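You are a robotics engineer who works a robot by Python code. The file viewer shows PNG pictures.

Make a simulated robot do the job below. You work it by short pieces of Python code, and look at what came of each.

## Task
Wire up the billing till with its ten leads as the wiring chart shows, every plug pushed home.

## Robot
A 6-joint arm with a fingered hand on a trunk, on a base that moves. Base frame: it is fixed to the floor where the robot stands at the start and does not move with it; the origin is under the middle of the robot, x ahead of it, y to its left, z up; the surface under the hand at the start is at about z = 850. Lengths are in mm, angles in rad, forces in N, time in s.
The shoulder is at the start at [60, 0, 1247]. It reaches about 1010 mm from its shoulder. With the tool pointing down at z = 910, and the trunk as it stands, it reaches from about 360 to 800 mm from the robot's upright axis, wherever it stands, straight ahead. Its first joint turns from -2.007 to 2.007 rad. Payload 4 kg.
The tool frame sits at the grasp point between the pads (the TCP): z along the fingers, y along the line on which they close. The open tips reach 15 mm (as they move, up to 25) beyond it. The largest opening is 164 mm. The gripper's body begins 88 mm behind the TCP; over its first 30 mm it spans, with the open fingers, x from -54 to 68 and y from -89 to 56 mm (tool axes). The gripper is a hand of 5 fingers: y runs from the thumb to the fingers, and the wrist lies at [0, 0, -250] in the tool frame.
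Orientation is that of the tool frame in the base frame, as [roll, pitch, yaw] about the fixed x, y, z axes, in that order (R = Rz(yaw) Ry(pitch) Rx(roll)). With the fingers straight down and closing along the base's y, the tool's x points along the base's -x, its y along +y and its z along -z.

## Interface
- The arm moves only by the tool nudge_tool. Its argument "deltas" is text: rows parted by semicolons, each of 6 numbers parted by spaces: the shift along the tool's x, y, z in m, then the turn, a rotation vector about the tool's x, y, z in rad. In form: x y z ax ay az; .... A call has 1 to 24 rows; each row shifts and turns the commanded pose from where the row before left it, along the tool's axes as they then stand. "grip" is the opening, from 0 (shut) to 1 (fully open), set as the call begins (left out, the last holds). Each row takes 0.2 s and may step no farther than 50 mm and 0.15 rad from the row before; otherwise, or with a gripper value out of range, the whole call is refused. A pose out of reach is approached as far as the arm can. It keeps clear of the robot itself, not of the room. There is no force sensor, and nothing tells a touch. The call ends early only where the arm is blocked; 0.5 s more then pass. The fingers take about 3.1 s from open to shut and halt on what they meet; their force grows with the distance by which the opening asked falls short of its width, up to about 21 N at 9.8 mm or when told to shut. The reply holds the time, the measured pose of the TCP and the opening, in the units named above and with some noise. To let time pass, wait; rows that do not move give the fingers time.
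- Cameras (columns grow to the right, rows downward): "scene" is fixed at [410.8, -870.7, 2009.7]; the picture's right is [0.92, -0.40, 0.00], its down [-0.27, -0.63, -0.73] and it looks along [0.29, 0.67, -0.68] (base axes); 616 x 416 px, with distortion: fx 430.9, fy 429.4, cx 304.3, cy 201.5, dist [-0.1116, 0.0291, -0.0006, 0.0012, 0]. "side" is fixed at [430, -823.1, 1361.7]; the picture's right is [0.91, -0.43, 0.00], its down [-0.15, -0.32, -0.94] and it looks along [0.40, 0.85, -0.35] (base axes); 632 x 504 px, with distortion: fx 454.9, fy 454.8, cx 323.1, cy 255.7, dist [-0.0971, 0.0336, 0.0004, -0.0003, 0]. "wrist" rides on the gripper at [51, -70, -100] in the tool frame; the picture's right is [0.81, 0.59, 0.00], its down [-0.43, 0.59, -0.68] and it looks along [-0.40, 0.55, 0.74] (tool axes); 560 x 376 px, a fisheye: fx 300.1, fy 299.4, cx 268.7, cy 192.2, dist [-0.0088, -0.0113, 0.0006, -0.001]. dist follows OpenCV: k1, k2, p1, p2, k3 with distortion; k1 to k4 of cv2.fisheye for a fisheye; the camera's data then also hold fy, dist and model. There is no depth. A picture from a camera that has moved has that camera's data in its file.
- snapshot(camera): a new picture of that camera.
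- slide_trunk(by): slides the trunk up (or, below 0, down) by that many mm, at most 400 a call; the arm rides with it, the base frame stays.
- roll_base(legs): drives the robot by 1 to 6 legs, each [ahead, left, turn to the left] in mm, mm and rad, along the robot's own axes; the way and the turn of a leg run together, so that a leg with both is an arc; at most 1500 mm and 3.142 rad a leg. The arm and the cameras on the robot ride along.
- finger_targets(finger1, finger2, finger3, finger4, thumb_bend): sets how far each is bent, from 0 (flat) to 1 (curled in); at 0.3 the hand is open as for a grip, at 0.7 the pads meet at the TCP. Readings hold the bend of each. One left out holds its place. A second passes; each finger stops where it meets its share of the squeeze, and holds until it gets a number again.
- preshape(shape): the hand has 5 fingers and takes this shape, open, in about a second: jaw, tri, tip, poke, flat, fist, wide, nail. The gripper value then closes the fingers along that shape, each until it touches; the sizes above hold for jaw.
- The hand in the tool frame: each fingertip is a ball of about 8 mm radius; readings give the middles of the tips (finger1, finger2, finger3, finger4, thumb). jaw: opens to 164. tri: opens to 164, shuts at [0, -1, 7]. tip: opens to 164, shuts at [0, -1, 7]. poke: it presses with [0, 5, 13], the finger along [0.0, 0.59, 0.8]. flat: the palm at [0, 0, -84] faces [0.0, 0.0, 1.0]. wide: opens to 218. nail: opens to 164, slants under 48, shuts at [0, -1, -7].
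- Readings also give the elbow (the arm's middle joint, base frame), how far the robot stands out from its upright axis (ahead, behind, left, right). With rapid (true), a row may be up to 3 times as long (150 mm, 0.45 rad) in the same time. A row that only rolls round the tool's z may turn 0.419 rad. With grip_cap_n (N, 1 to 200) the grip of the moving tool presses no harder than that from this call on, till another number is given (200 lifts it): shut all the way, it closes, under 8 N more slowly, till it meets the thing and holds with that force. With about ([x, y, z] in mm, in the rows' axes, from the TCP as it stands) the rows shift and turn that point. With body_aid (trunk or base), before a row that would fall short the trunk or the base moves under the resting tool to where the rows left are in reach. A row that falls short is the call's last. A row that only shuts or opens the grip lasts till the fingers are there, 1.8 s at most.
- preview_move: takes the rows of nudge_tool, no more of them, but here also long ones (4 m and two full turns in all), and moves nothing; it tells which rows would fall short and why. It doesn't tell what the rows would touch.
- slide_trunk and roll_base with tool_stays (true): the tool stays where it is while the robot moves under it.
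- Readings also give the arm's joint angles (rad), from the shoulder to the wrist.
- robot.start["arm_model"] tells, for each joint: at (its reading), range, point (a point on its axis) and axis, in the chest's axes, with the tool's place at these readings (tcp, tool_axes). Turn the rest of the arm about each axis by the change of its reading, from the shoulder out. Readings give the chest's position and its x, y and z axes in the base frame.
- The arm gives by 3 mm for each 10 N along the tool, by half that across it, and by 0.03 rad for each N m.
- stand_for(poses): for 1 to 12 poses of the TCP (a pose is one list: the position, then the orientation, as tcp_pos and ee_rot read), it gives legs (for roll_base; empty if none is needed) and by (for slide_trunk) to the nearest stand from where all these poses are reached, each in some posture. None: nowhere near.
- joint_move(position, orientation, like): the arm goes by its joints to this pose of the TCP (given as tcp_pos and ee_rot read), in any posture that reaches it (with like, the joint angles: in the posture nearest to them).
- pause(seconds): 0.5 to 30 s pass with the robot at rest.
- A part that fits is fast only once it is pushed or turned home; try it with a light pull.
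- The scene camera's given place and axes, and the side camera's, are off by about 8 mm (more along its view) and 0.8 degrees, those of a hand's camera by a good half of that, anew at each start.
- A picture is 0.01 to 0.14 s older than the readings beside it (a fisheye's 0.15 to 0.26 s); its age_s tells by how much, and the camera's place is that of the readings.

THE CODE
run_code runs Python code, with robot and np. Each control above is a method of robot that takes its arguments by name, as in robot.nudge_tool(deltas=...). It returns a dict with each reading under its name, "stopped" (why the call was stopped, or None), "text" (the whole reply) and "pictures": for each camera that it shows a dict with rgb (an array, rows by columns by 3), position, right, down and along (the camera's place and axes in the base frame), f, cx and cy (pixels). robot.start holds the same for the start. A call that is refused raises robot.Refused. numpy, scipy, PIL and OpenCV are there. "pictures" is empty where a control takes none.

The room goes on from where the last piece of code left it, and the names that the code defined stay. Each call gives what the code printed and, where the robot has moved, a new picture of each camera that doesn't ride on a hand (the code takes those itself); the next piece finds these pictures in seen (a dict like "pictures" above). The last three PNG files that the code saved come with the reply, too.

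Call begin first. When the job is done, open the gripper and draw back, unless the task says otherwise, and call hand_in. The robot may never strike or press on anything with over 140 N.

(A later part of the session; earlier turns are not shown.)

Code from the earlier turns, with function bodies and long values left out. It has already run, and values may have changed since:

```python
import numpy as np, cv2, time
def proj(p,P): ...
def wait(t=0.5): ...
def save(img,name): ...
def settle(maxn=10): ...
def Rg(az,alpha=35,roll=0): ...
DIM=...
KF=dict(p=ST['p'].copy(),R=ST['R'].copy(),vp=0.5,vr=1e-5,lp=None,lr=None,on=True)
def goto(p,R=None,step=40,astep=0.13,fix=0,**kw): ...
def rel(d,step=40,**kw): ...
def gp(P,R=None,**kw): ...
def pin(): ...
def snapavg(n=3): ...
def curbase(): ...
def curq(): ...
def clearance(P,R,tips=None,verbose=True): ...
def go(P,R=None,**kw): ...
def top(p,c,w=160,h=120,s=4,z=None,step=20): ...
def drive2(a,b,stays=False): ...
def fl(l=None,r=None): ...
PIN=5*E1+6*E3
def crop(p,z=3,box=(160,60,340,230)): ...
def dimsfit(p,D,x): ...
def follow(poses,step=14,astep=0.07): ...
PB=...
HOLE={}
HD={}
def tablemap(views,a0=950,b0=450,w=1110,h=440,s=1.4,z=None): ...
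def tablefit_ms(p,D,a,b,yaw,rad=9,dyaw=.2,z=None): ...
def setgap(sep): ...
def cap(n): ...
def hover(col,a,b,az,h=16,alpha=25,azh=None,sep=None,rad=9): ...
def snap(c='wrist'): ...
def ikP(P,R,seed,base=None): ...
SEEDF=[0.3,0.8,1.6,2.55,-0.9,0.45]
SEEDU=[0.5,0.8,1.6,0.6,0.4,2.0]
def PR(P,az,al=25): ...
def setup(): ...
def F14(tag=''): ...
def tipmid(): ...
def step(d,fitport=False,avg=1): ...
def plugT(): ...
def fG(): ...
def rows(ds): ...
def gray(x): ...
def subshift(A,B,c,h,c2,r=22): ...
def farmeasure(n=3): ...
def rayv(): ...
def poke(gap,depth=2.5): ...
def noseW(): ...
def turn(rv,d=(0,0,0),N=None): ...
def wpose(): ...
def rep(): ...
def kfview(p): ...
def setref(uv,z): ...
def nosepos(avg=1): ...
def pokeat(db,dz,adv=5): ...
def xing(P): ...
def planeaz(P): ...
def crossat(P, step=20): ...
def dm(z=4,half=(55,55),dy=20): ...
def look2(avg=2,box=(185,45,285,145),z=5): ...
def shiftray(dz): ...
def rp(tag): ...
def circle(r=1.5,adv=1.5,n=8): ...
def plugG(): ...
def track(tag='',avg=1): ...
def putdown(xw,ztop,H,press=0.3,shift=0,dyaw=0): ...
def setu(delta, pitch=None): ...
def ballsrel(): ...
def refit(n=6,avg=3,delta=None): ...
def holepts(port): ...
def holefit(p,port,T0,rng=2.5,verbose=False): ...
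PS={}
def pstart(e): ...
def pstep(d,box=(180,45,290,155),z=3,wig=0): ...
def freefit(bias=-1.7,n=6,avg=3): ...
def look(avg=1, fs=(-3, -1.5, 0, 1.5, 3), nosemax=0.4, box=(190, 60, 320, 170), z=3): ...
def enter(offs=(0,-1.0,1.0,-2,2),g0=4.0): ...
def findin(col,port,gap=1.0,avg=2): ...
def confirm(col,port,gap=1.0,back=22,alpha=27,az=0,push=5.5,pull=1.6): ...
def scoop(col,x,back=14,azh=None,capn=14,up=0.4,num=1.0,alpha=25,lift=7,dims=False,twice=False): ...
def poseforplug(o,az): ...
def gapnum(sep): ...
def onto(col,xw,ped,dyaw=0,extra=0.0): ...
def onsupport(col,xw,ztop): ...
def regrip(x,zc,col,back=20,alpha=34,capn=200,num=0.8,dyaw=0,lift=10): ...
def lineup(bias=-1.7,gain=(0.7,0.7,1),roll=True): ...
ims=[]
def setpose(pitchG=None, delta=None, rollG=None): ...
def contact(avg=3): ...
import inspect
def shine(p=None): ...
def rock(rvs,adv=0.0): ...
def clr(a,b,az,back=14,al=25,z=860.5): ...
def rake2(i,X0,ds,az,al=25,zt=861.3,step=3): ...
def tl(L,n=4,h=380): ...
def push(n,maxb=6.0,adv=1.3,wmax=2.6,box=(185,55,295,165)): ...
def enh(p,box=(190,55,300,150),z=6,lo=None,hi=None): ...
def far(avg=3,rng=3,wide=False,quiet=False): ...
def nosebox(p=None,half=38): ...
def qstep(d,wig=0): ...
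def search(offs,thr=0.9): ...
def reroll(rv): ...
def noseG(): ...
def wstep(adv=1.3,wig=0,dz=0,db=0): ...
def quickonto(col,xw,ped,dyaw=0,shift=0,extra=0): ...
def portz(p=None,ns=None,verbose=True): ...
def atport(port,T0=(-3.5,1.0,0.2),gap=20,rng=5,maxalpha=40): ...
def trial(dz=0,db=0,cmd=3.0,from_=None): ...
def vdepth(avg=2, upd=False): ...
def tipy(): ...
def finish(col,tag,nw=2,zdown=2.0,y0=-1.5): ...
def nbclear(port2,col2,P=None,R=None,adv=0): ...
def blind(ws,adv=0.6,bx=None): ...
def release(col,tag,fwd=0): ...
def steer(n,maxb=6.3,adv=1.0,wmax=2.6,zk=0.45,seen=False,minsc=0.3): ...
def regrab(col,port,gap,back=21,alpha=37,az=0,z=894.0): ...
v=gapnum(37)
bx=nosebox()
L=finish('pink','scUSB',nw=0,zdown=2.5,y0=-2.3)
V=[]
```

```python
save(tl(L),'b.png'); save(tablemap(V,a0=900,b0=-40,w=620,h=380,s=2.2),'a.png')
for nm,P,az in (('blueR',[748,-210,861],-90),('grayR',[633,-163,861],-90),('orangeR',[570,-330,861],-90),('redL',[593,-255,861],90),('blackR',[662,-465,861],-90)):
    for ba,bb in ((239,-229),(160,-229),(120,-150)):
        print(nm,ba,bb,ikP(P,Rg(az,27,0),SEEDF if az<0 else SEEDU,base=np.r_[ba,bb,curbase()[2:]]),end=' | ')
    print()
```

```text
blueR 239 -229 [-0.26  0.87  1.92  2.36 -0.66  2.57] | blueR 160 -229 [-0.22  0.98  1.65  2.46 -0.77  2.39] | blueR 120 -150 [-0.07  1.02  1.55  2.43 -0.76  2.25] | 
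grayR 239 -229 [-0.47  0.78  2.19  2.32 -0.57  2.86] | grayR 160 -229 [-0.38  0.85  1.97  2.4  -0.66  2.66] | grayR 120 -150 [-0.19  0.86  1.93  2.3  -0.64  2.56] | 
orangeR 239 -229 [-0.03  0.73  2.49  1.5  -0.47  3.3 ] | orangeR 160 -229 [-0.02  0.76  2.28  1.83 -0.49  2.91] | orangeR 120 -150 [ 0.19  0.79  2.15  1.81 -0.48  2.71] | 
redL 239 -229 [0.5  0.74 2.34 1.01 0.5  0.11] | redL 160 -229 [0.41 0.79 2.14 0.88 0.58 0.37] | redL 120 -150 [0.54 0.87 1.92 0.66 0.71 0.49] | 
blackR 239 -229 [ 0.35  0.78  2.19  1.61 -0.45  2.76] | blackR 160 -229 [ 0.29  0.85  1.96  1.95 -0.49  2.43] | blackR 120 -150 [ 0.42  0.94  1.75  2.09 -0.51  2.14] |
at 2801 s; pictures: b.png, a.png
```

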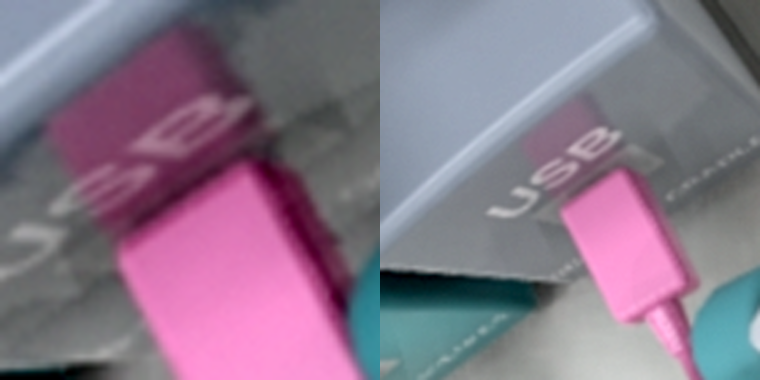

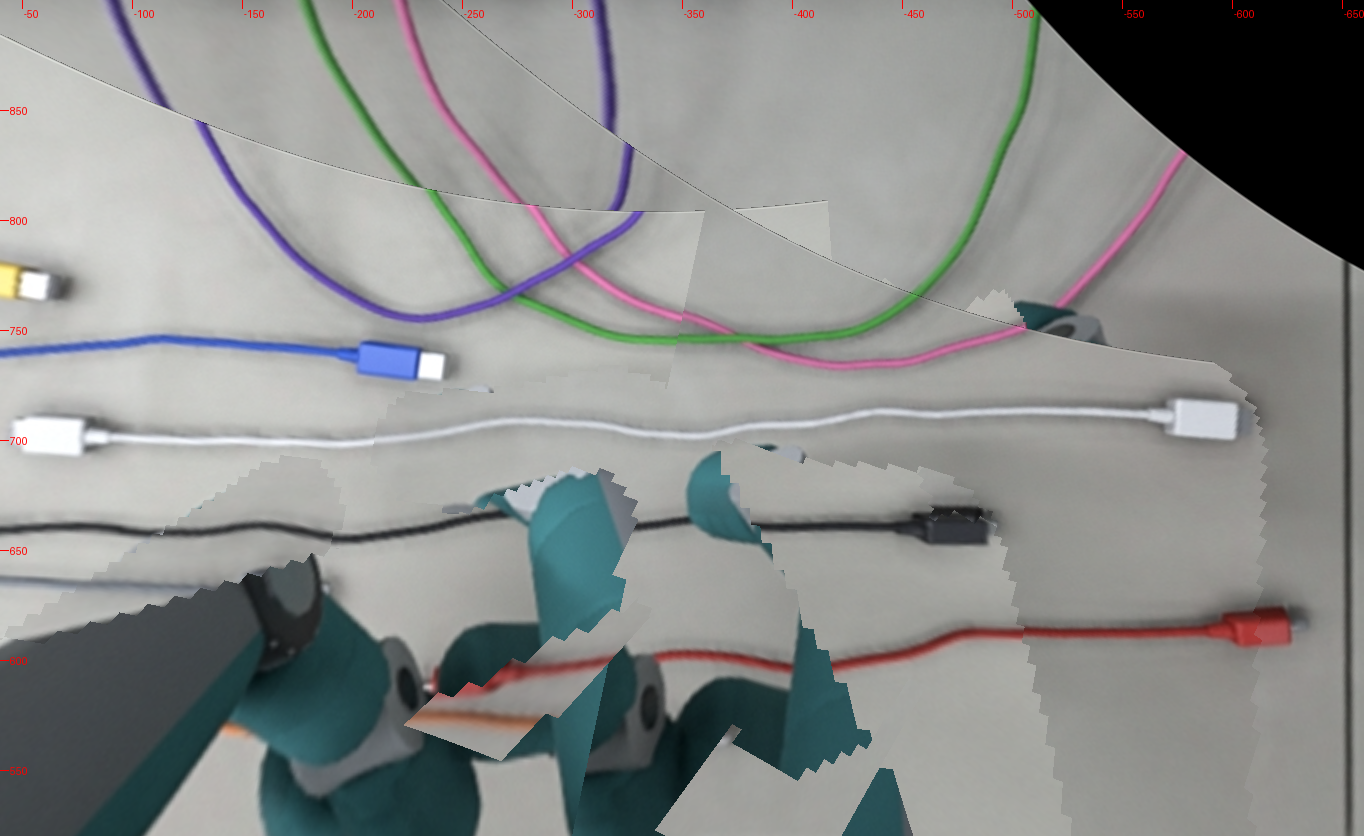

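```python
print(robot.start['arm_model'] if 0 else [j['range'] for j in robot.start['arm_model']['joints']] if 'joints' in robot.start['arm_model'] else robot.start['arm_model'])
for ba,bb in ((200,-130),(170,-130),(170,-80),(140,-100)):
    B=np.r_[ba,bb,curbase()[2:]]; print(ba,bb)
    for nm,P,az,al in (('blueR',[738,-210,861],-97,27),('grayR',[633,-163,861],-90,20),('ped',[593,-250,868],-90,33),('crLAN',[915,-308,895],0,30),('dVID',[915,-426,895],0,35)):
        print('  ',nm,ikP(P,Rg(az,al,0),SEEDF if az<0 else SEEDU,base=B))
```

```text
{'at': [-0.32673, 0.05725, 0.0, 1.83469, 0.00035, 1.24948, -1.24425], 'range': [[-1.95477, 1.95477], [-0.31416, 2.70526], [0.0, 0.0], [0.03491, 2.56563], [-2.86234, 2.86234], [-1.41372, 1.41372], [-3.00197, 3.00197]], 'point': [[59.0, -1.5, -99.6], [58.9, -1.6, 0.4], [64.5, 0.2, 106.0], [114.5, 16.9, 350.4], [242.4, 60.3, 346.7], [489.5, 144.1, 260.3], [489.6, 144.2, 190.3]], 'axis': [[0.0009, 0.0013, -1.0], [-0.3209, 0.9471, 0.0009], [0.0, 0.0, 0.0], [-0.3209, 0.9471, 0.0009], [0.899, 0.3049, -0.3144], [-0.3208, 0.9471, 0.0012], [0.0009, 0.0016, -1.0]], 'slides': [False, False, False, False, False, False, False], 'tcp': [489.7, 144.5, 10.3], 'tool_axes': [[-1.0, -0.0001, -0.0009], [-0.0001, 1.0, 0.0016], [0.0009, 0.0016, -1.0]]}
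200 -130
   blueR [-0.04  0.9   1.84  2.34 -0.67  2.47]
   grayR [-0.12  0.74  2.22  2.16 -0.42  2.68]
   ped [-0.03  0.77  2.32  1.73 -0.58  3.04]
   crLAN [0.37 0.93 1.65 1.21 0.17 1.65]
   dVID [0.57 1.01 1.51 1.33 0.3  1.38]
170 -130
   blueR [-0.04  0.94  1.73  2.39 -0.71  2.4 ]
   grayR [-0.11  0.76  2.13  2.25 -0.45  2.56]
   ped [-0.02  0.79  2.23  1.81 -0.6   2.92]
   crLAN [0.35 0.98 1.54 0.9  0.19 1.97]
   dVID [0.54 1.06 1.4  1.15 0.31 1.59]
170 -80
   blueR [ 0.06  0.94  1.74  2.34 -0.68  2.36]
   grayR [ 0.02  0.76  2.14  2.16 -0.43  2.53]
   ped [ 0.11  0.79  2.23  1.68 -0.58  2.92]
   crLAN [0.43 1.01 1.47 0.84 0.26 1.97]
   dVID [0.61 1.12 1.27 0.99 0.38 1.69]
140 -100
   blueR [ 0.02  0.99  1.62  2.41 -0.74  2.31]
   grayR [-0.03  0.79  2.05  2.29 -0.47  2.44]
   ped [ 0.06  0.81  2.15  1.83 -0.6   2.81]
   crLAN [0.38 1.06 1.37 0.67 0.27 2.19]
   dVID [0.56 1.16 1.2  0.89 0.38 1.84]
at 2801 s; pictures: none, as the robot has not moved
```

```python
go([800,-300,950],Rg(15,22,0)); drive2(155,-90)
crossat([780,-200,935])
follow([PR([765,-200,925],-45,24),PR([745,-195,905],-92,26)]); print(curq())
pb,xb,imb=hover('blue',735,-229,-97,alpha=26,sep=33)
save(tl([imb,crop(pb,2)]),'a.png'); print(curq())
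```

```text
t 2804.8 p [ 711.16 -163.52  953.4 ] z [ 0.36  0.1  -0.93] y [-0.9  -0.24 -0.37] q [0.272, 0.536, 0.0, 2.183, 1.14, 0.202, 1.536] base [155.63 -89.97   0.03] chest 1254.5
cross at [ 780 -200  935] az -10.9 alpha 26.0
[ 0.17  0.66  2.03  1.7  -0.11  1.66]
[ 0.01  0.84  1.76  2.4  -0.7   2.24]
gap 0.656 [  5.5 -17.    6.    5.9  18.1   5.4]
plug [ 738.57 -228.75] -98.19206148651885 score 0.40
[ 0.02  0.91  1.74  2.4  -0.7   2.32]
at 2819 s; pictures: scene, side, a.png
```

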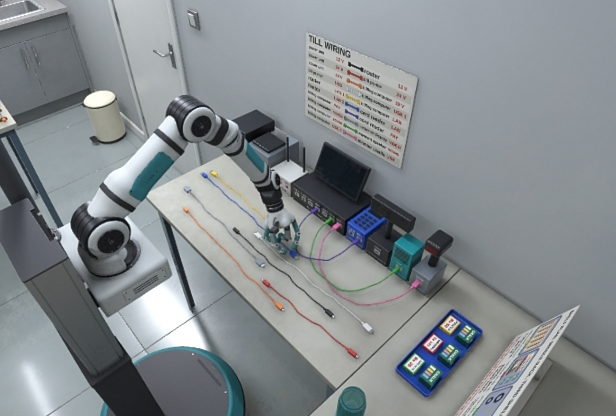

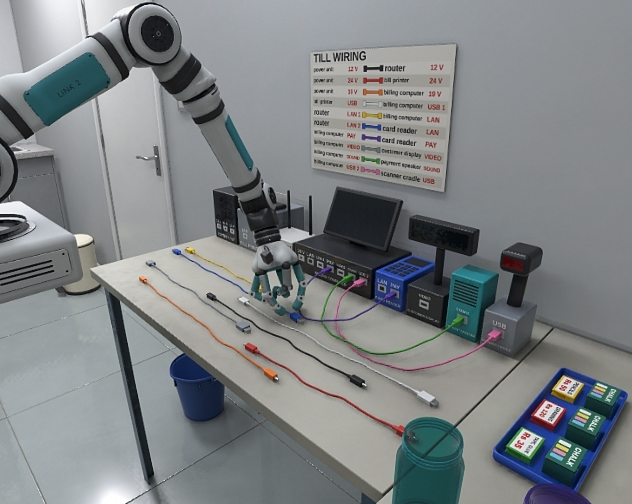

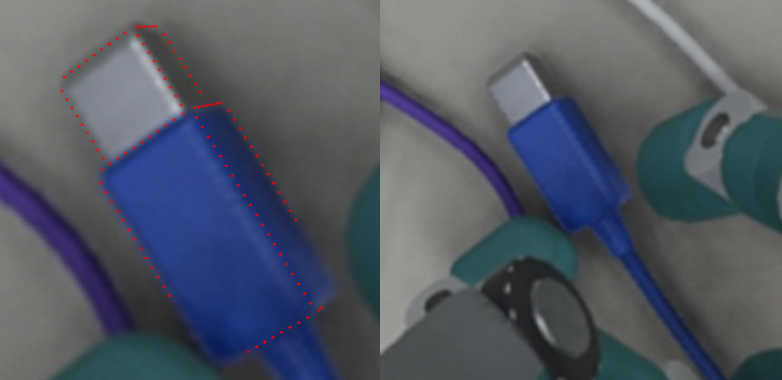

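```python
setgap(37); u=np.array([np.cos(xb[2]),np.sin(xb[2]),0]); R=Rg(np.degrees(xb[2]),26,0); P=np.r_[xb[:2],861.3]+u*1.0
go(P+[0,0,16],R); gp(P,R,step=5); rel(-u*25,step=4); wait(); p0=snap(); rel([0,0,3]); wait(); p=kfview(snapavg(3))
x,im,sc=tablefit_ms(p,DIM['blue'],xb[0],xb[1],xb[2],4); print(x,sc); r=dimsfit(p,DIM['blue'],x); print(r if not isinstance(r,tuple) else [q for q in r if np.size(q)<20])
save(tl([crop(p0,2),im]+[q for q in (r if isinstance(r,tuple) else []) if np.ndim(q)==3]),'a.png')
```

```text
gap 0.647 [  6.3 -19.6   7.5   5.8  20.3   5.6]
[ 739.69 -230.65   -1.7 ] 0.41347826739824256
dims [26.71 13.85 11.   12.42 10.84  8.    0.  ]
front centre rel pinch (f,l,u) [26.45  0.88 -7.79] roll,pitch(down+),yaw [ 0.17  1.05 -0.28]
[array([ 739.54, -230.42,   -1.71]), [np.float64(26.705098293395956), np.float64(13.847790558450646), 11, np.float64(12.417825278672126), np.float64(10.841266970653058), 8, 0]]
at 2828 s; pictures: scene, side, a.png
```

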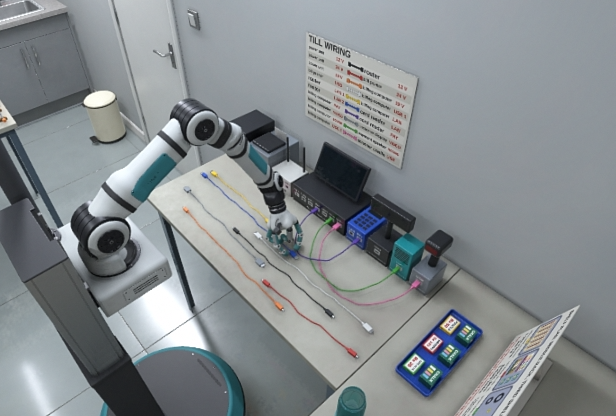

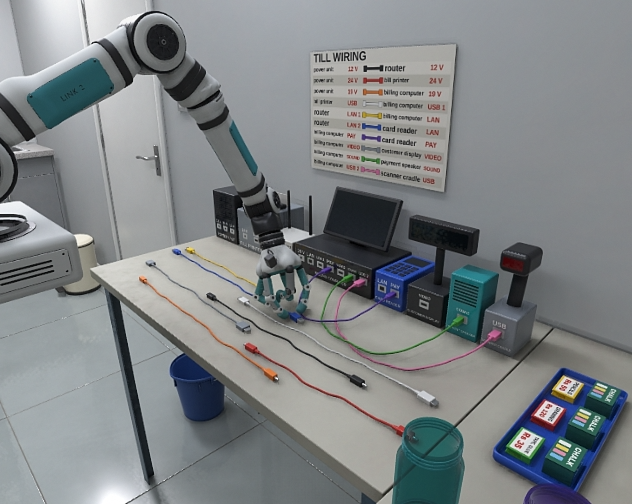

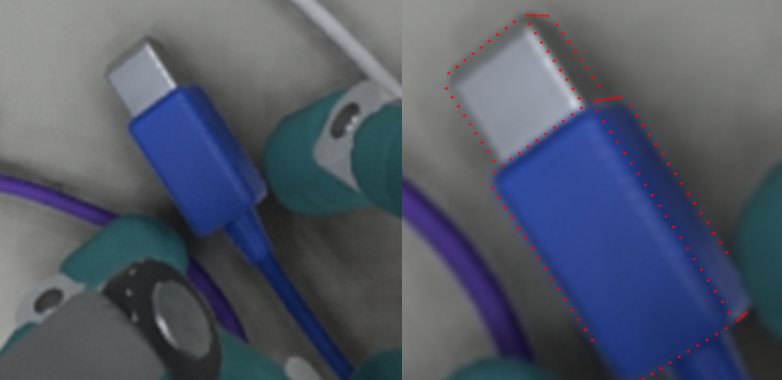

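```python
rel([0,0,25],step=10); xb=x
save(top(kfview(snapavg(2)),[745,-225],110,90,4),'b.png')
p0,p1=rake2(3,[755.5,-236],[[17,10],[6,8]],-40,al=15,zt=860.6)
follow([PR([745,-200,900],-92,26)])
pb,xb,imb=hover('blue',739,-230,-97,alpha=26,sep=35)
save(tl([crop(p0,2),crop(p1,2),imb,top(kfview(pb),[745,-225],110,90,4)]),'a.png')
```

```text
clear 153.0 [ 0.26  0.84  1.89  2.56 -0.21  1.02]
gap 0.651 [  6.4 -17.5   7.1   6.   17.    6.2]
plug [ 738.4  -228.74] -97.81277337836354 score 0.45
at 2847 s; pictures: scene, side, b.png, a.png
```

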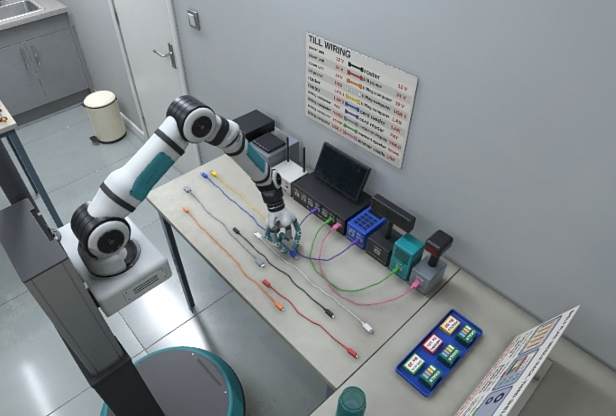

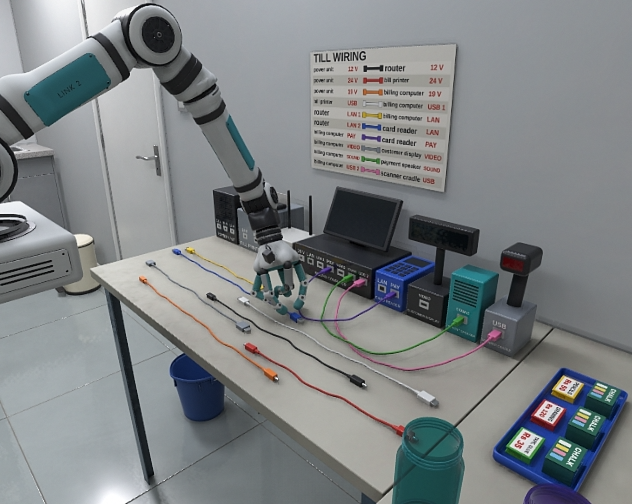

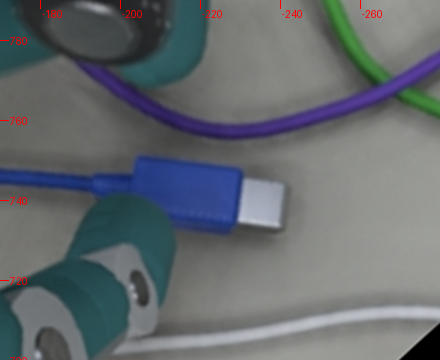

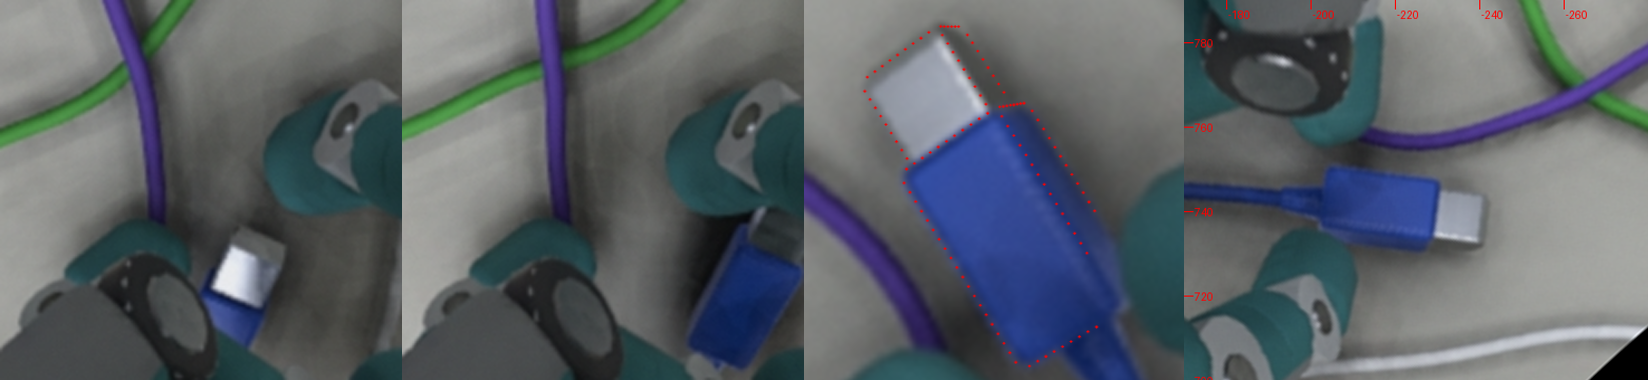

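```python
u=np.array([np.cos(xb[2]),np.sin(xb[2]),0]); n=np.array([-u[1],u[0],0]); R=Rg(np.degrees(xb[2]),22,0); P=np.r_[xb[:2],865.2]-u*15
gp(P+[0,0,10],R); gp(P,R,step=4); rel(-n*10.5,step=2); rel(n*2); rel([0,0,14],step=6)
pb,xb,imb=hover('blue',731,-229,-97,alpha=26,sep=34)
save(tl([imb,top(kfview(pb),[740,-225],110,90,4)]),'a.png')
```

```text
gap 0.654 [  5.6 -17.3   6.7   6.4  16.6   5.8]
plug [ 730.02 -228.15] -96.08719413328166 score 0.44
at 2857 s; pictures: scene, side, a.png
```

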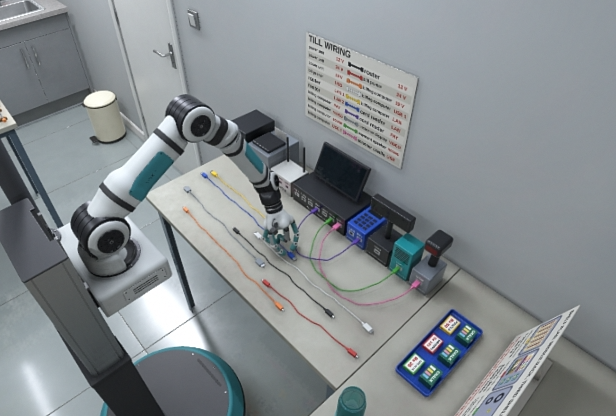

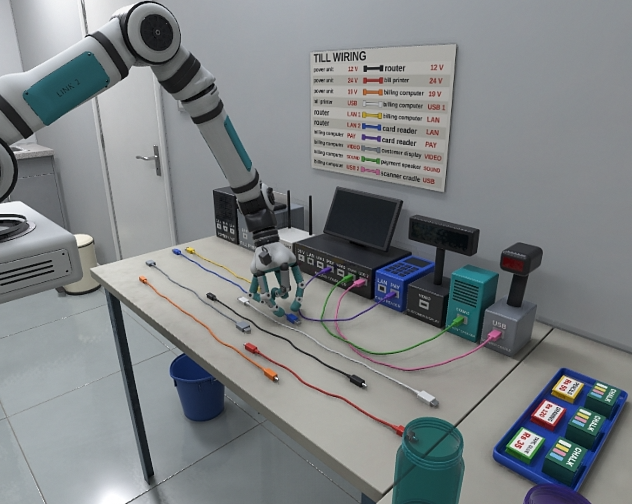

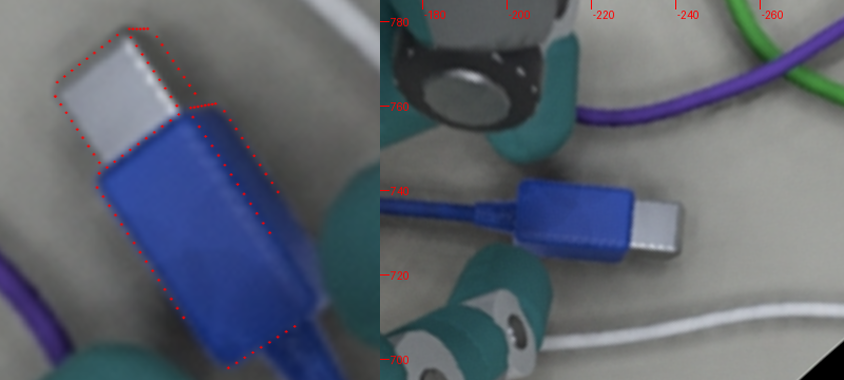

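```python
DIM['blue']=[26.8,14.0,11,12.2,11.3,8,0]; DIM['yellow']=list(DIM['blue'])
ims.clear(); im1=scoop('blue',xb,back=19.5,capn=200,num=0.8,twice=True,alpha=27,lift=10,up=0.2)
assert HD['score']>0.2
setpose(5,2.9,0); P0=pin()
follow([PR([P0[0],P0[1],905],-94,27),PR([775,-260,925],-55,27)],step=14); crossat([800,-280,925]); track('crossed')
follow([PR([850,-303,912],0,30)]); ZOFF=-2.3; e=atport('crLAN'); portz(); save(tl([im1,ims[-1],HD['im']]),'a.png')
```

```text
touch at 859.5 read 861.4 [-0.8 -0.4 -1.1  0.1  0.1  1.5]
[  6.1 -16.7   6.5   5.2  16.5   7.3]
front centre rel pinch (f,l,u) [19.22 -1.31 -4.38] roll,pitch(down+),yaw [ 0.05  1.96 -0.24]
light t2868.2 [-15.   -6.3   6.6] [15.9 -5.2  7.5] 0.66 0.66
curl t2870.7 [-13.   -4.1   6.3] [13.5 -2.9  5.3] 0.68 0.68
lift t2874.1 [-13.3  -2.1   5.1] [12.4 -2.2  5. ] 0.69 0.69
(array([16.64,  0.63, -4.1 ]), array([-0.5,  5.3, -1.8])) balls [-19.9  -0.8   1.9] sc 0.43
set (array([16.7 ,  0.97, -4.98]), array([-0. ,  5. , -1.9])) balls [-20.   -1.2   2.9]
cross at [ 800 -280  925] az -17.9 alpha 27.9
[0.4  0.74 1.92 1.48 0.12 1.44]
crossed (array([16.81,  0.76, -4.99]), array([-0.1,  5. , -2.6])) sc 0.54
clear at home 12.8 [0.42 0.98 1.54 0.99 0.26 1.78]
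far: nose-port [-19.93   0.63  -0.07] T [-3.8  0.3 -2.3] hole 0.30 edge-hole [ 0.1 -0.3] rpy [ 0.1  0.  -0.1] sc 0.54
port free z [[-4.1, -0.0, -1.4], [-4.3, -0.2, -1.0], [-4.3, -0.3, -0.8]]
at 2888 s; pictures: scene, side, a.png
```

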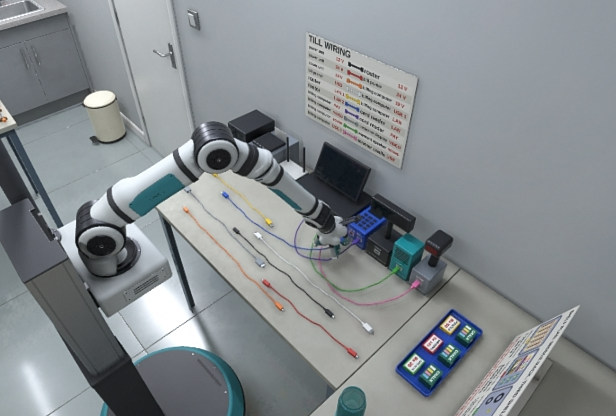

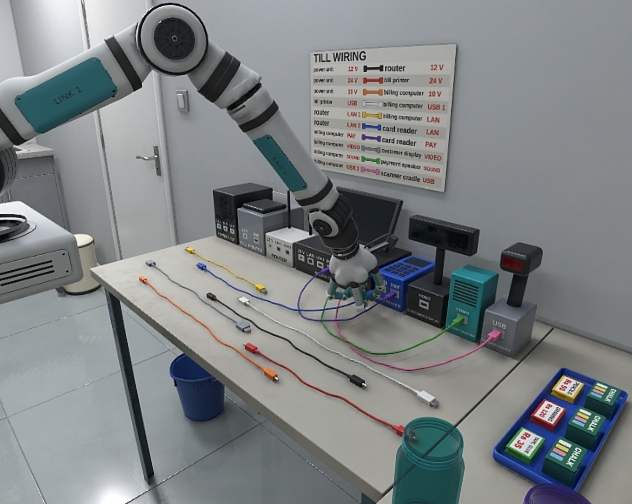

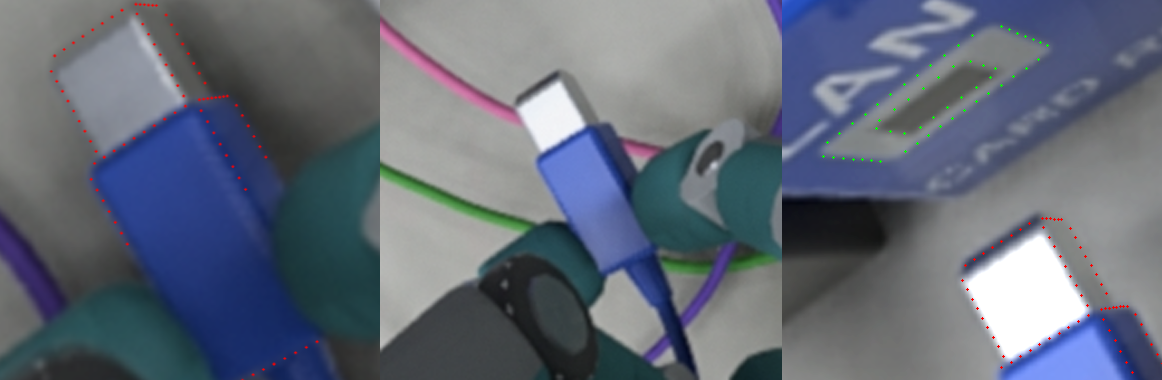

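```python
print(nbclear('crPAY','purple',adv=36), HOLE['crLAN'])
ZOFF=-1.5; ims.clear(); e=far(); r=search([0,-1.1,1.1],thr=1.0); print(r); save(tl(ims),'a.png')
```

```text
(np.float64(5.5), 0) (13.7, 9.7)
far: nose-port [-19.62   0.87  -0.87] T [-4.1  0.1 -1.5] hole 0.30 edge-hole [ 0.1 -0.1] rpy [ 0.1  0.  -0.1] sc 0.52
trial dz 0.0 db 0.0 | berr [ 0.01 -0.65] back 0.00 0.34 0.99 nose left 0.05 0.54 sc 0.57
(0, 0)
at 2898 s; pictures: scene, side, a.png
```

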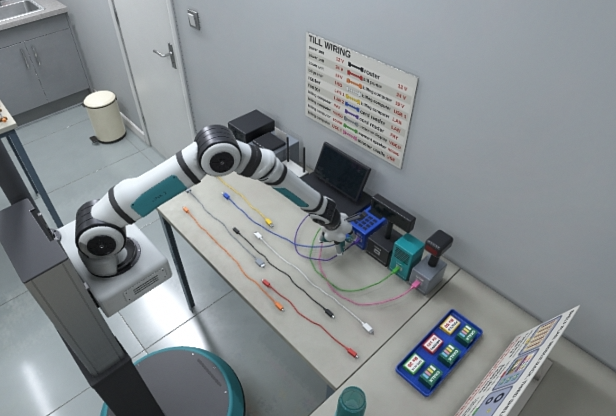

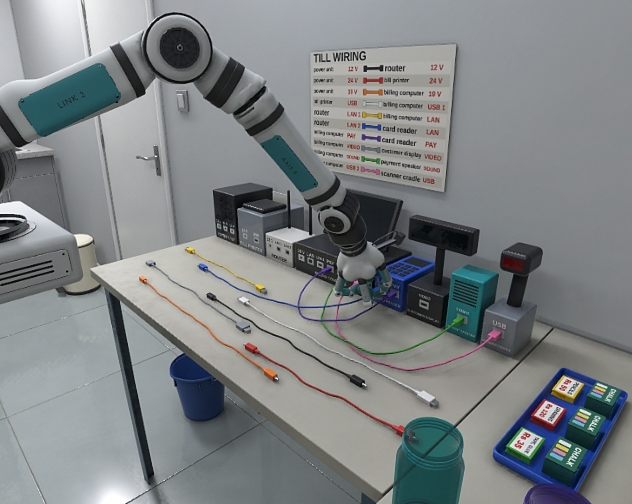

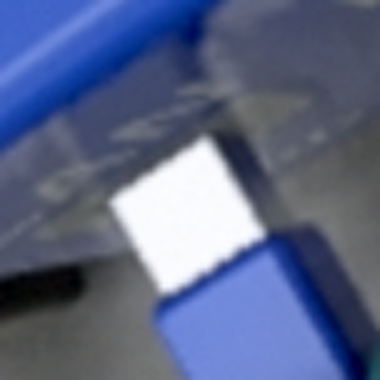

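```python
src=inspect.getsource(trial).replace("l0=noseG()\n","l0=noseG(); PS.update(l0=l0,zb=0.0)\n"); exec(src)
PS.update(l0=noseG()-0.54,zb=0.0); ims.clear(); steer(8,maxb=6,adv=1.3); save(tl(ims,4,300),'a.png')
```

```text
cmd 4.3 back 1.22 dep 2.41 noseL -0.25 yaw -3.5 sc 0.54
cmd 5.6 back 2.02 dep 2.47 noseL -1.15 yaw -5.0 sc 0.53
cmd 6.9 back 1.91 dep 3.94 noseL 0.15 yaw -3.3 sc 0.54
cmd 8.2 back 1.89 dep 5.27 noseL -0.99 yaw -5.3 sc 0.44
cmd 9.5 back 2.46 dep 5.69 noseL 0.34 yaw -3.5 sc 0.45
cmd 10.8 back 2.92 dep 6.27 noseL -0.87 yaw -5.5 sc 0.41
cmd 12.1 back 3.43 dep 6.78 noseL -0.96 yaw -6.2 sc 0.48
cmd 13.4 back 3.97 dep 7.25 noseL 0.88 yaw -3.8 sc 0.43
 t2923.3 [-13.9   0.7   4.7] [11.9  0.7  2.7] 0.69 0.7
at 2923 s; pictures: scene, side, a.png
```

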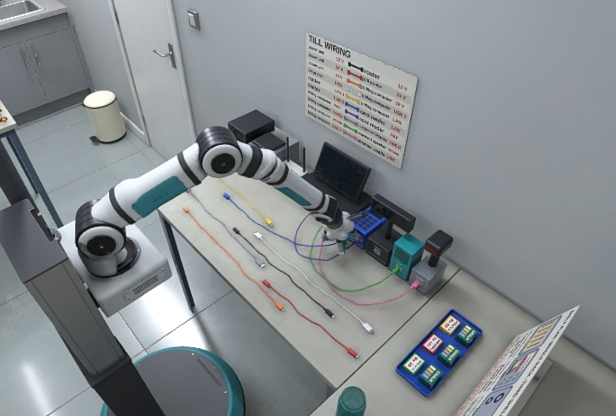

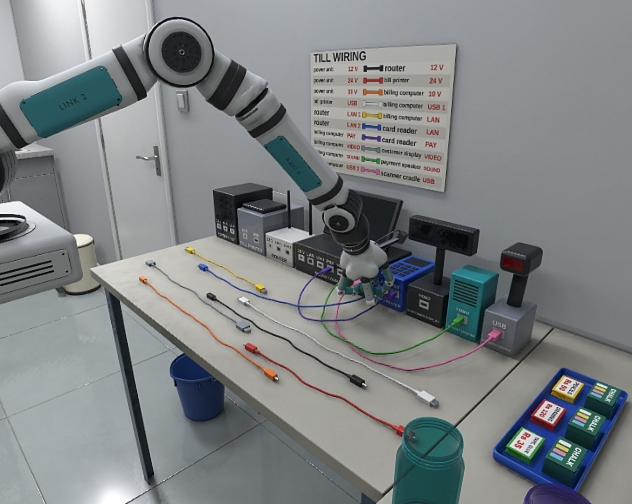

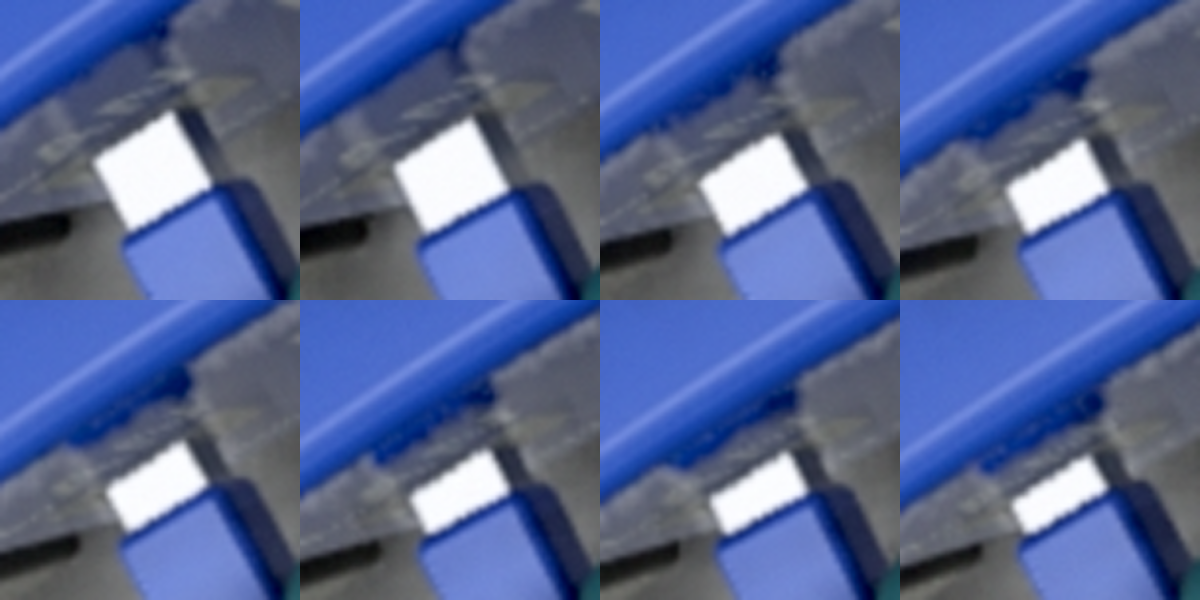

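```python
src=inspect.getsource(steer).replace("0.6*err","0.4*err"); exec(src)
ims.clear(); steer(8,maxb=7.2,adv=1.2,minsc=0.25); save(tl(ims,4,300),'a.png')
```

```text
cmd 14.6 back 4.75 dep 7.24 noseL -0.69 yaw -6.4 sc 0.40
cmd 15.8 back 4.88 dep 8.24 noseL -0.68 yaw -6.1 sc 0.42
cmd 17.0 back 5.04 dep 9.19 noseL -1.35 yaw -7.0 sc 0.35
cmd 18.2 back 5.79 dep 9.23 noseL -1.55 yaw -8.5 sc 0.32
cmd 19.4 back 4.47 dep 12.47 noseL -0.24 yaw -4.1 sc 0.22
 t2939.3 [-12.8   0.1   5.3] [12.9  2.6  3. ] 0.69 0.7
at 2939 s; pictures: scene, side, a.png
```

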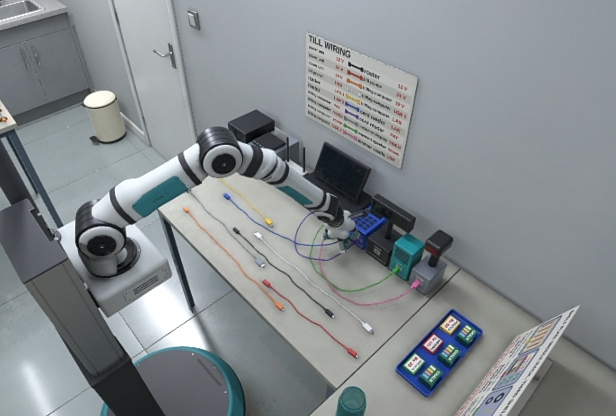

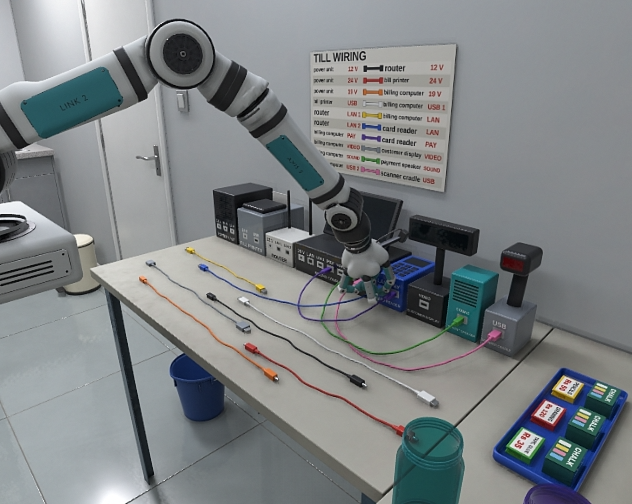

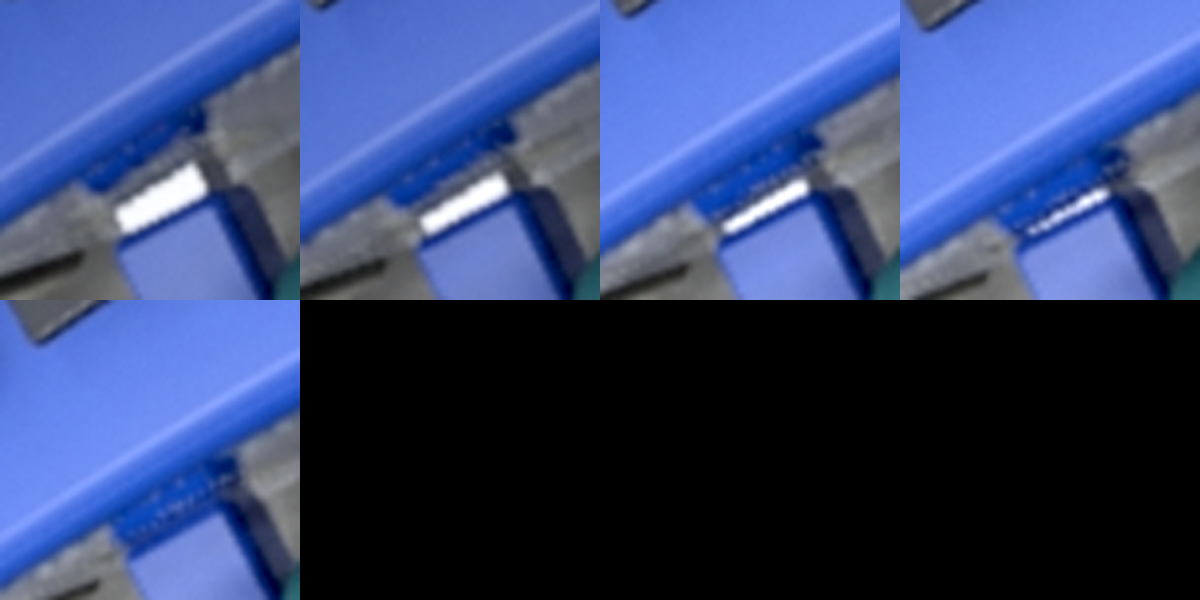

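```python
bx=(205,90,285,170); L=blind((2.6,2.6,2.4,2.0),0.55,bx); PS['b']=7; L+=finish('blue','crLAN',nw=0,zdown=2.5,y0=-2.1); save(tl(L,3,400),'a.png')
```

```text
t2952.6 [-12.8   0.1   5.3] [12.1  2.1  2.7] 0.69 0.7
unloaded 11.2 [-1.2 -1.8 -3.  -3.6]
['sSND', 'scUSB', 'purpleR', 'cUSB2', 'cPAY', 'cSND', 'crLAN']
at 2964 s; pictures: scene, side, a.png
```

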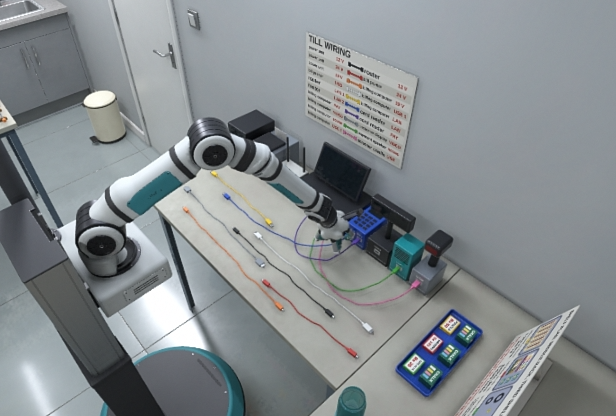

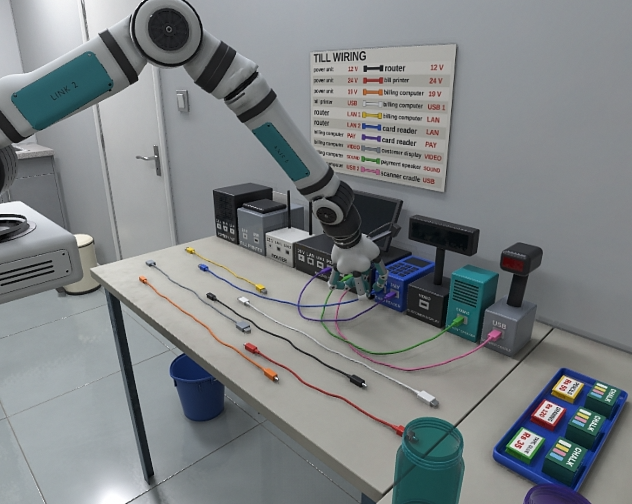

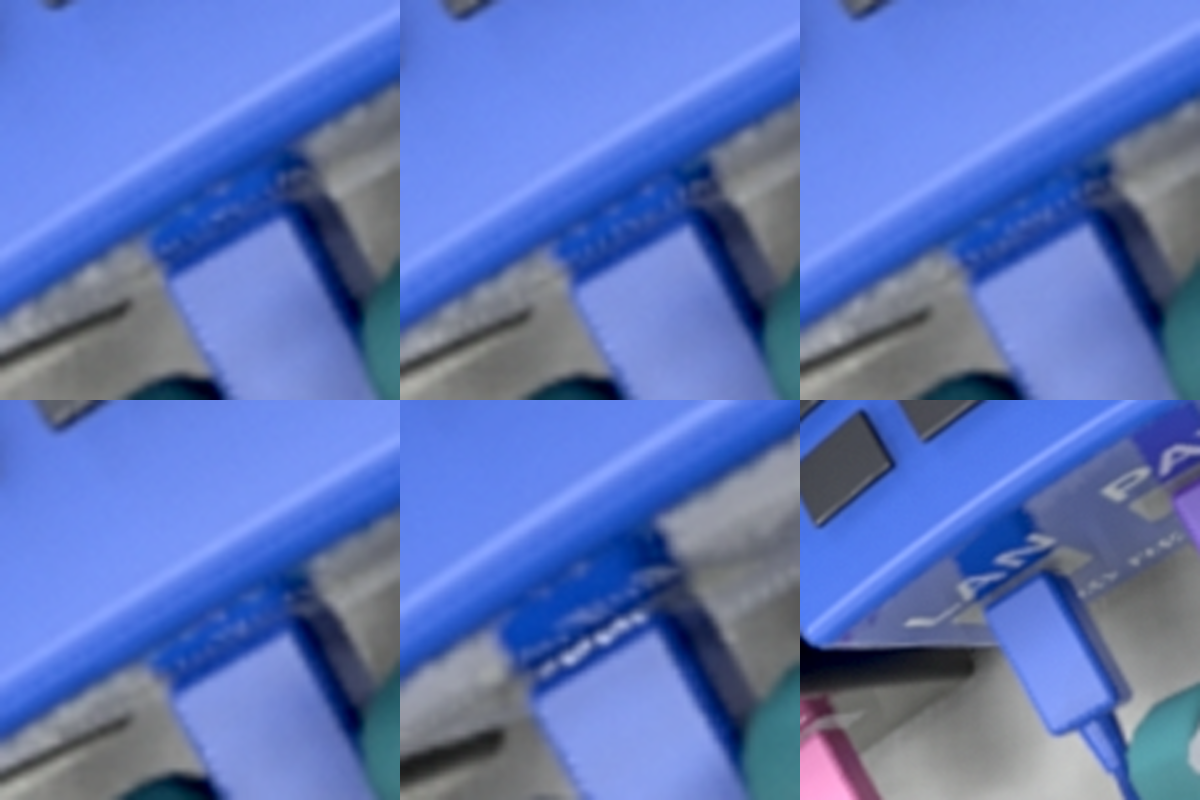

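```python
def gapview(port,col,al=28,a=917,z=915,az=2,avg=3,db=0):
    P=np.array([a,PB[port]+db,z]); R=Rg(az,al,0); c=clearance(P,R,verbose=False)
    if c<5: print('clear',c); return np.zeros((360,360,3),np.uint8)
    go(P,R,step=12); wait(); p=kfview(snapavg(avg)); X=np.array([933.5,PB[port]+1,893+DIM[col][2]/2]); u,v=proj(p,X)[0].round().astype(int)
    r=p['position']-X; print(port,'k %.2f clear %.0f'%(r[0]/r[2],c),end='; ')
    return enh(p,box=(u-26,max(v-26,0),u+26,max(v-26,0)+52),z=7)
L=[gapview('crLAN','blue'),gapview('crPAY','purple'),gapview('cUSB2','pink'),gapview('cSND','green')]
save(tl(L),'a.png'); rel([-40,0,20],step=12)
```

```text
crLAN k -0.09 clear 11; crPAY k -0.09 clear 11; cUSB2 k -0.09 clear 11; cSND k -0.08 clear 11;
at 2977 s; pictures: scene, side, a.png
```

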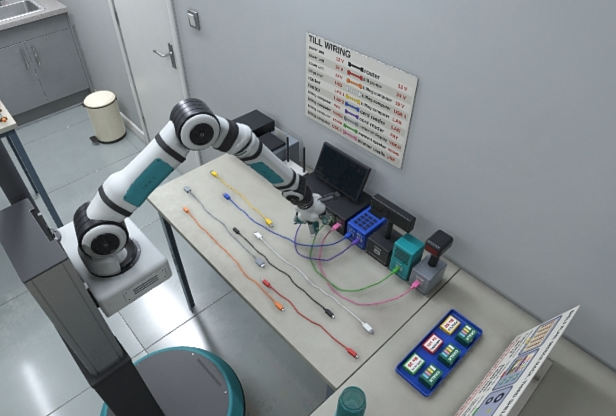

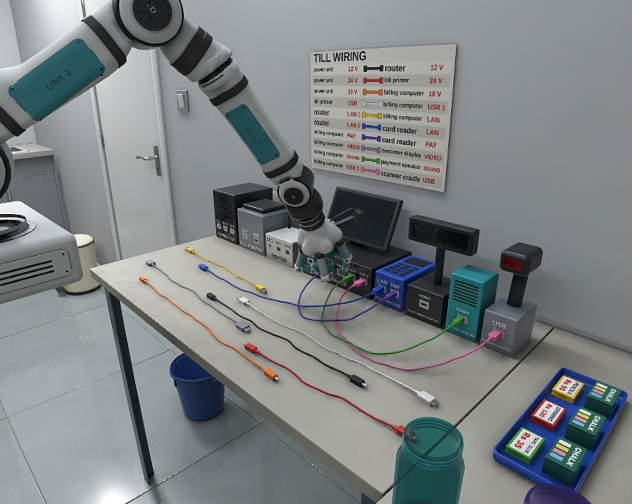

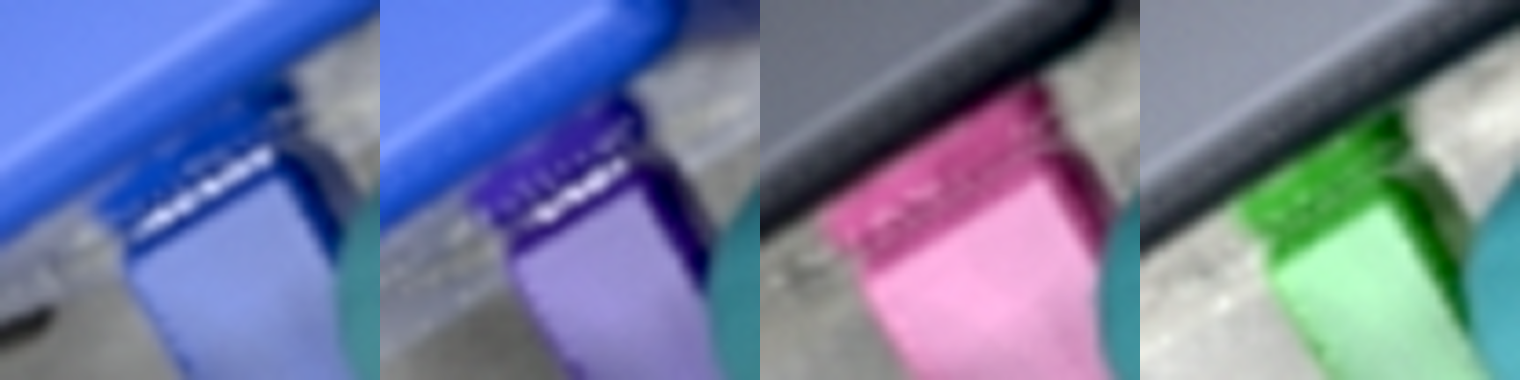

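```python
def letgo(col,tag,u,zdown):
    # take the load off without pulling, open while still pressing a little
    rel([-u,0,-zdown],step=2); wait(); print('tipy %.1f'%tipy())
    return release(col,tag,0)
v=gapnum(33); fl(v,v); HD['port']='crLAN'; HD['T']=np.array([-3.8,0.3,-1.2]); ZOFF=-1.2
go([870,-308,925],Rg(0,32,0)); go([876,-307,912],Rg(0,32,0)); wait()
regrab('blue','crLAN',0.7,alpha=32,z=894.5); bx=(200,75,280,155); L=[enh(HD['p'],box=bx,z=5)]
rel([4,0,1.2],step=2); wait(); L.append(enh(snapavg(2),box=bx,z=5)); L+=blind((1.8,2.4,2.4,2.0),1.2,bx); save(tl(L,3,400),'a.png')
```

```text
plug front at [ 933.3 -306.7  893.4] sc 0.52
clear 10.4
plug front at [ 932.9 -306.3  894.4] sc 0.52
plug front at [ 933.  -307.2  894.4] sc 0.52
balls [-19.7   0.4   1.2]
grip t2994.9 [-12.7  -2.3   5.4] [15.4 -3.4  7.6] 0.69 0.67
(array([18.4 ,  0.54, -3.29]), array([-0.1,  7.4,  1.3])) [-0.2  0.4  1.3]
 t3009.7 [-10.    3.1   4.3] [14.3  2.3  5.7] 0.7 0.68
at 3010 s; pictures: scene, side, a.png
```

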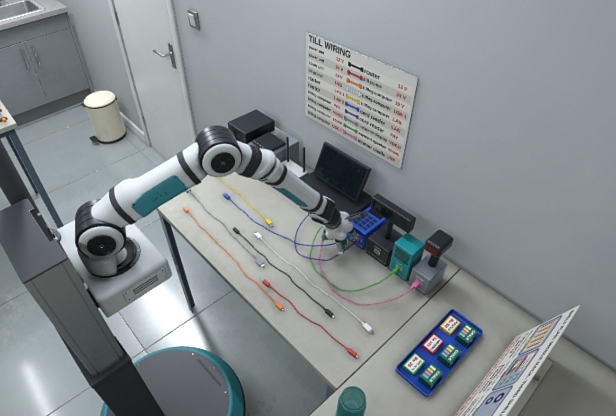

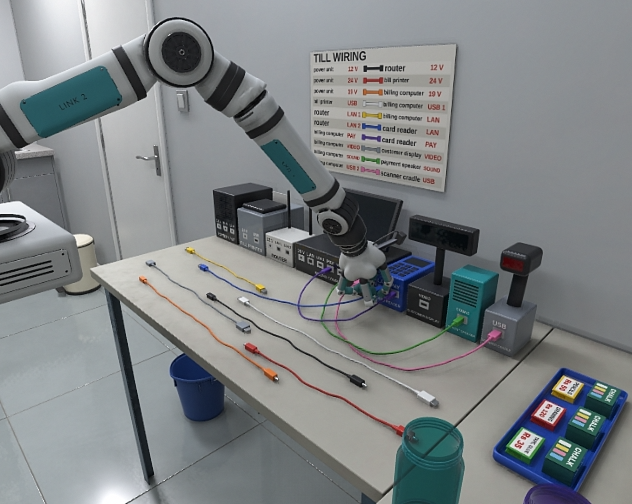

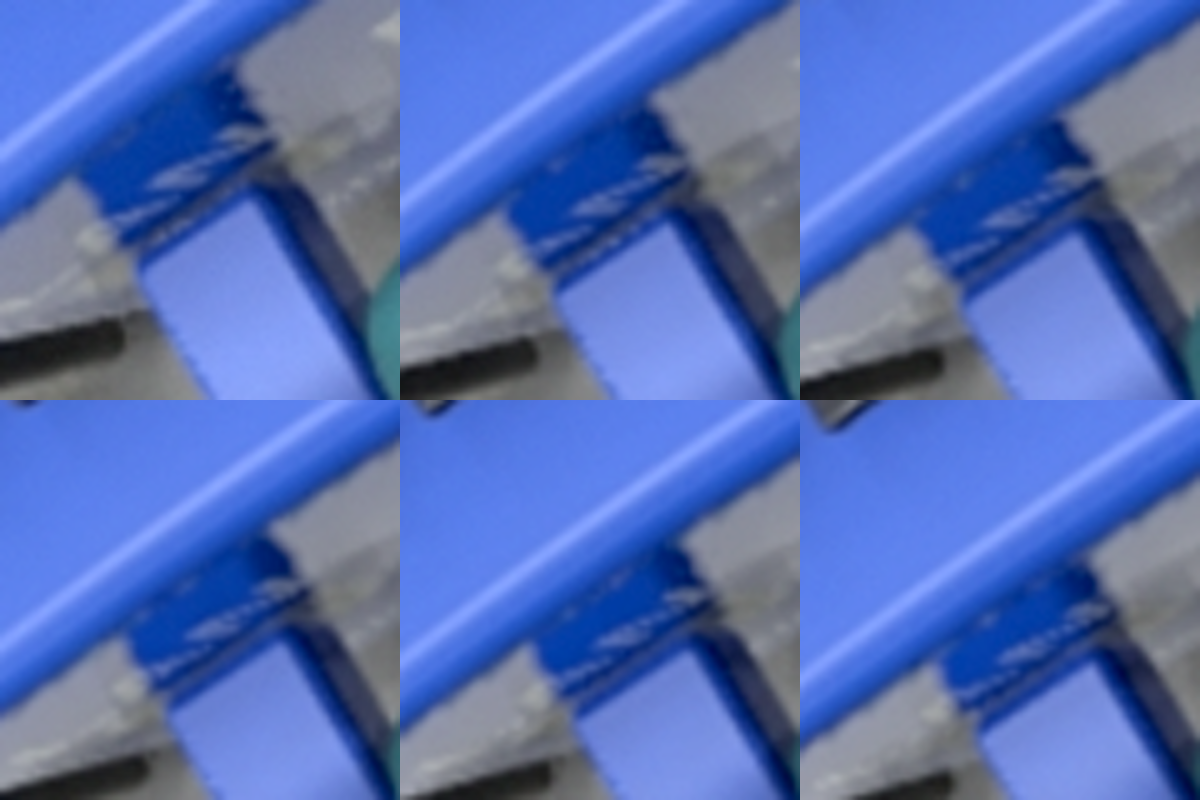

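```python
rel([0.3,-1.2,1.8]); L=blind((2.6,2.4),0.4,bx); L.append(letgo('blue','crLAN',7.0,2.0)); L.append(gapview('crLAN','blue')); save(tl(L),'a.png'); rel([-35,0,10],step=12)
```

```text
t3016.6 [-12.5   3.1   5.2] [13.4  1.9  6.3] 0.7 0.68
tipy -1.0
['sSND', 'scUSB', 'purpleR', 'cUSB2', 'cPAY', 'cSND', 'crLAN']
crLAN k -0.09 clear 11;
at 3028 s; pictures: scene, side, a.png
```

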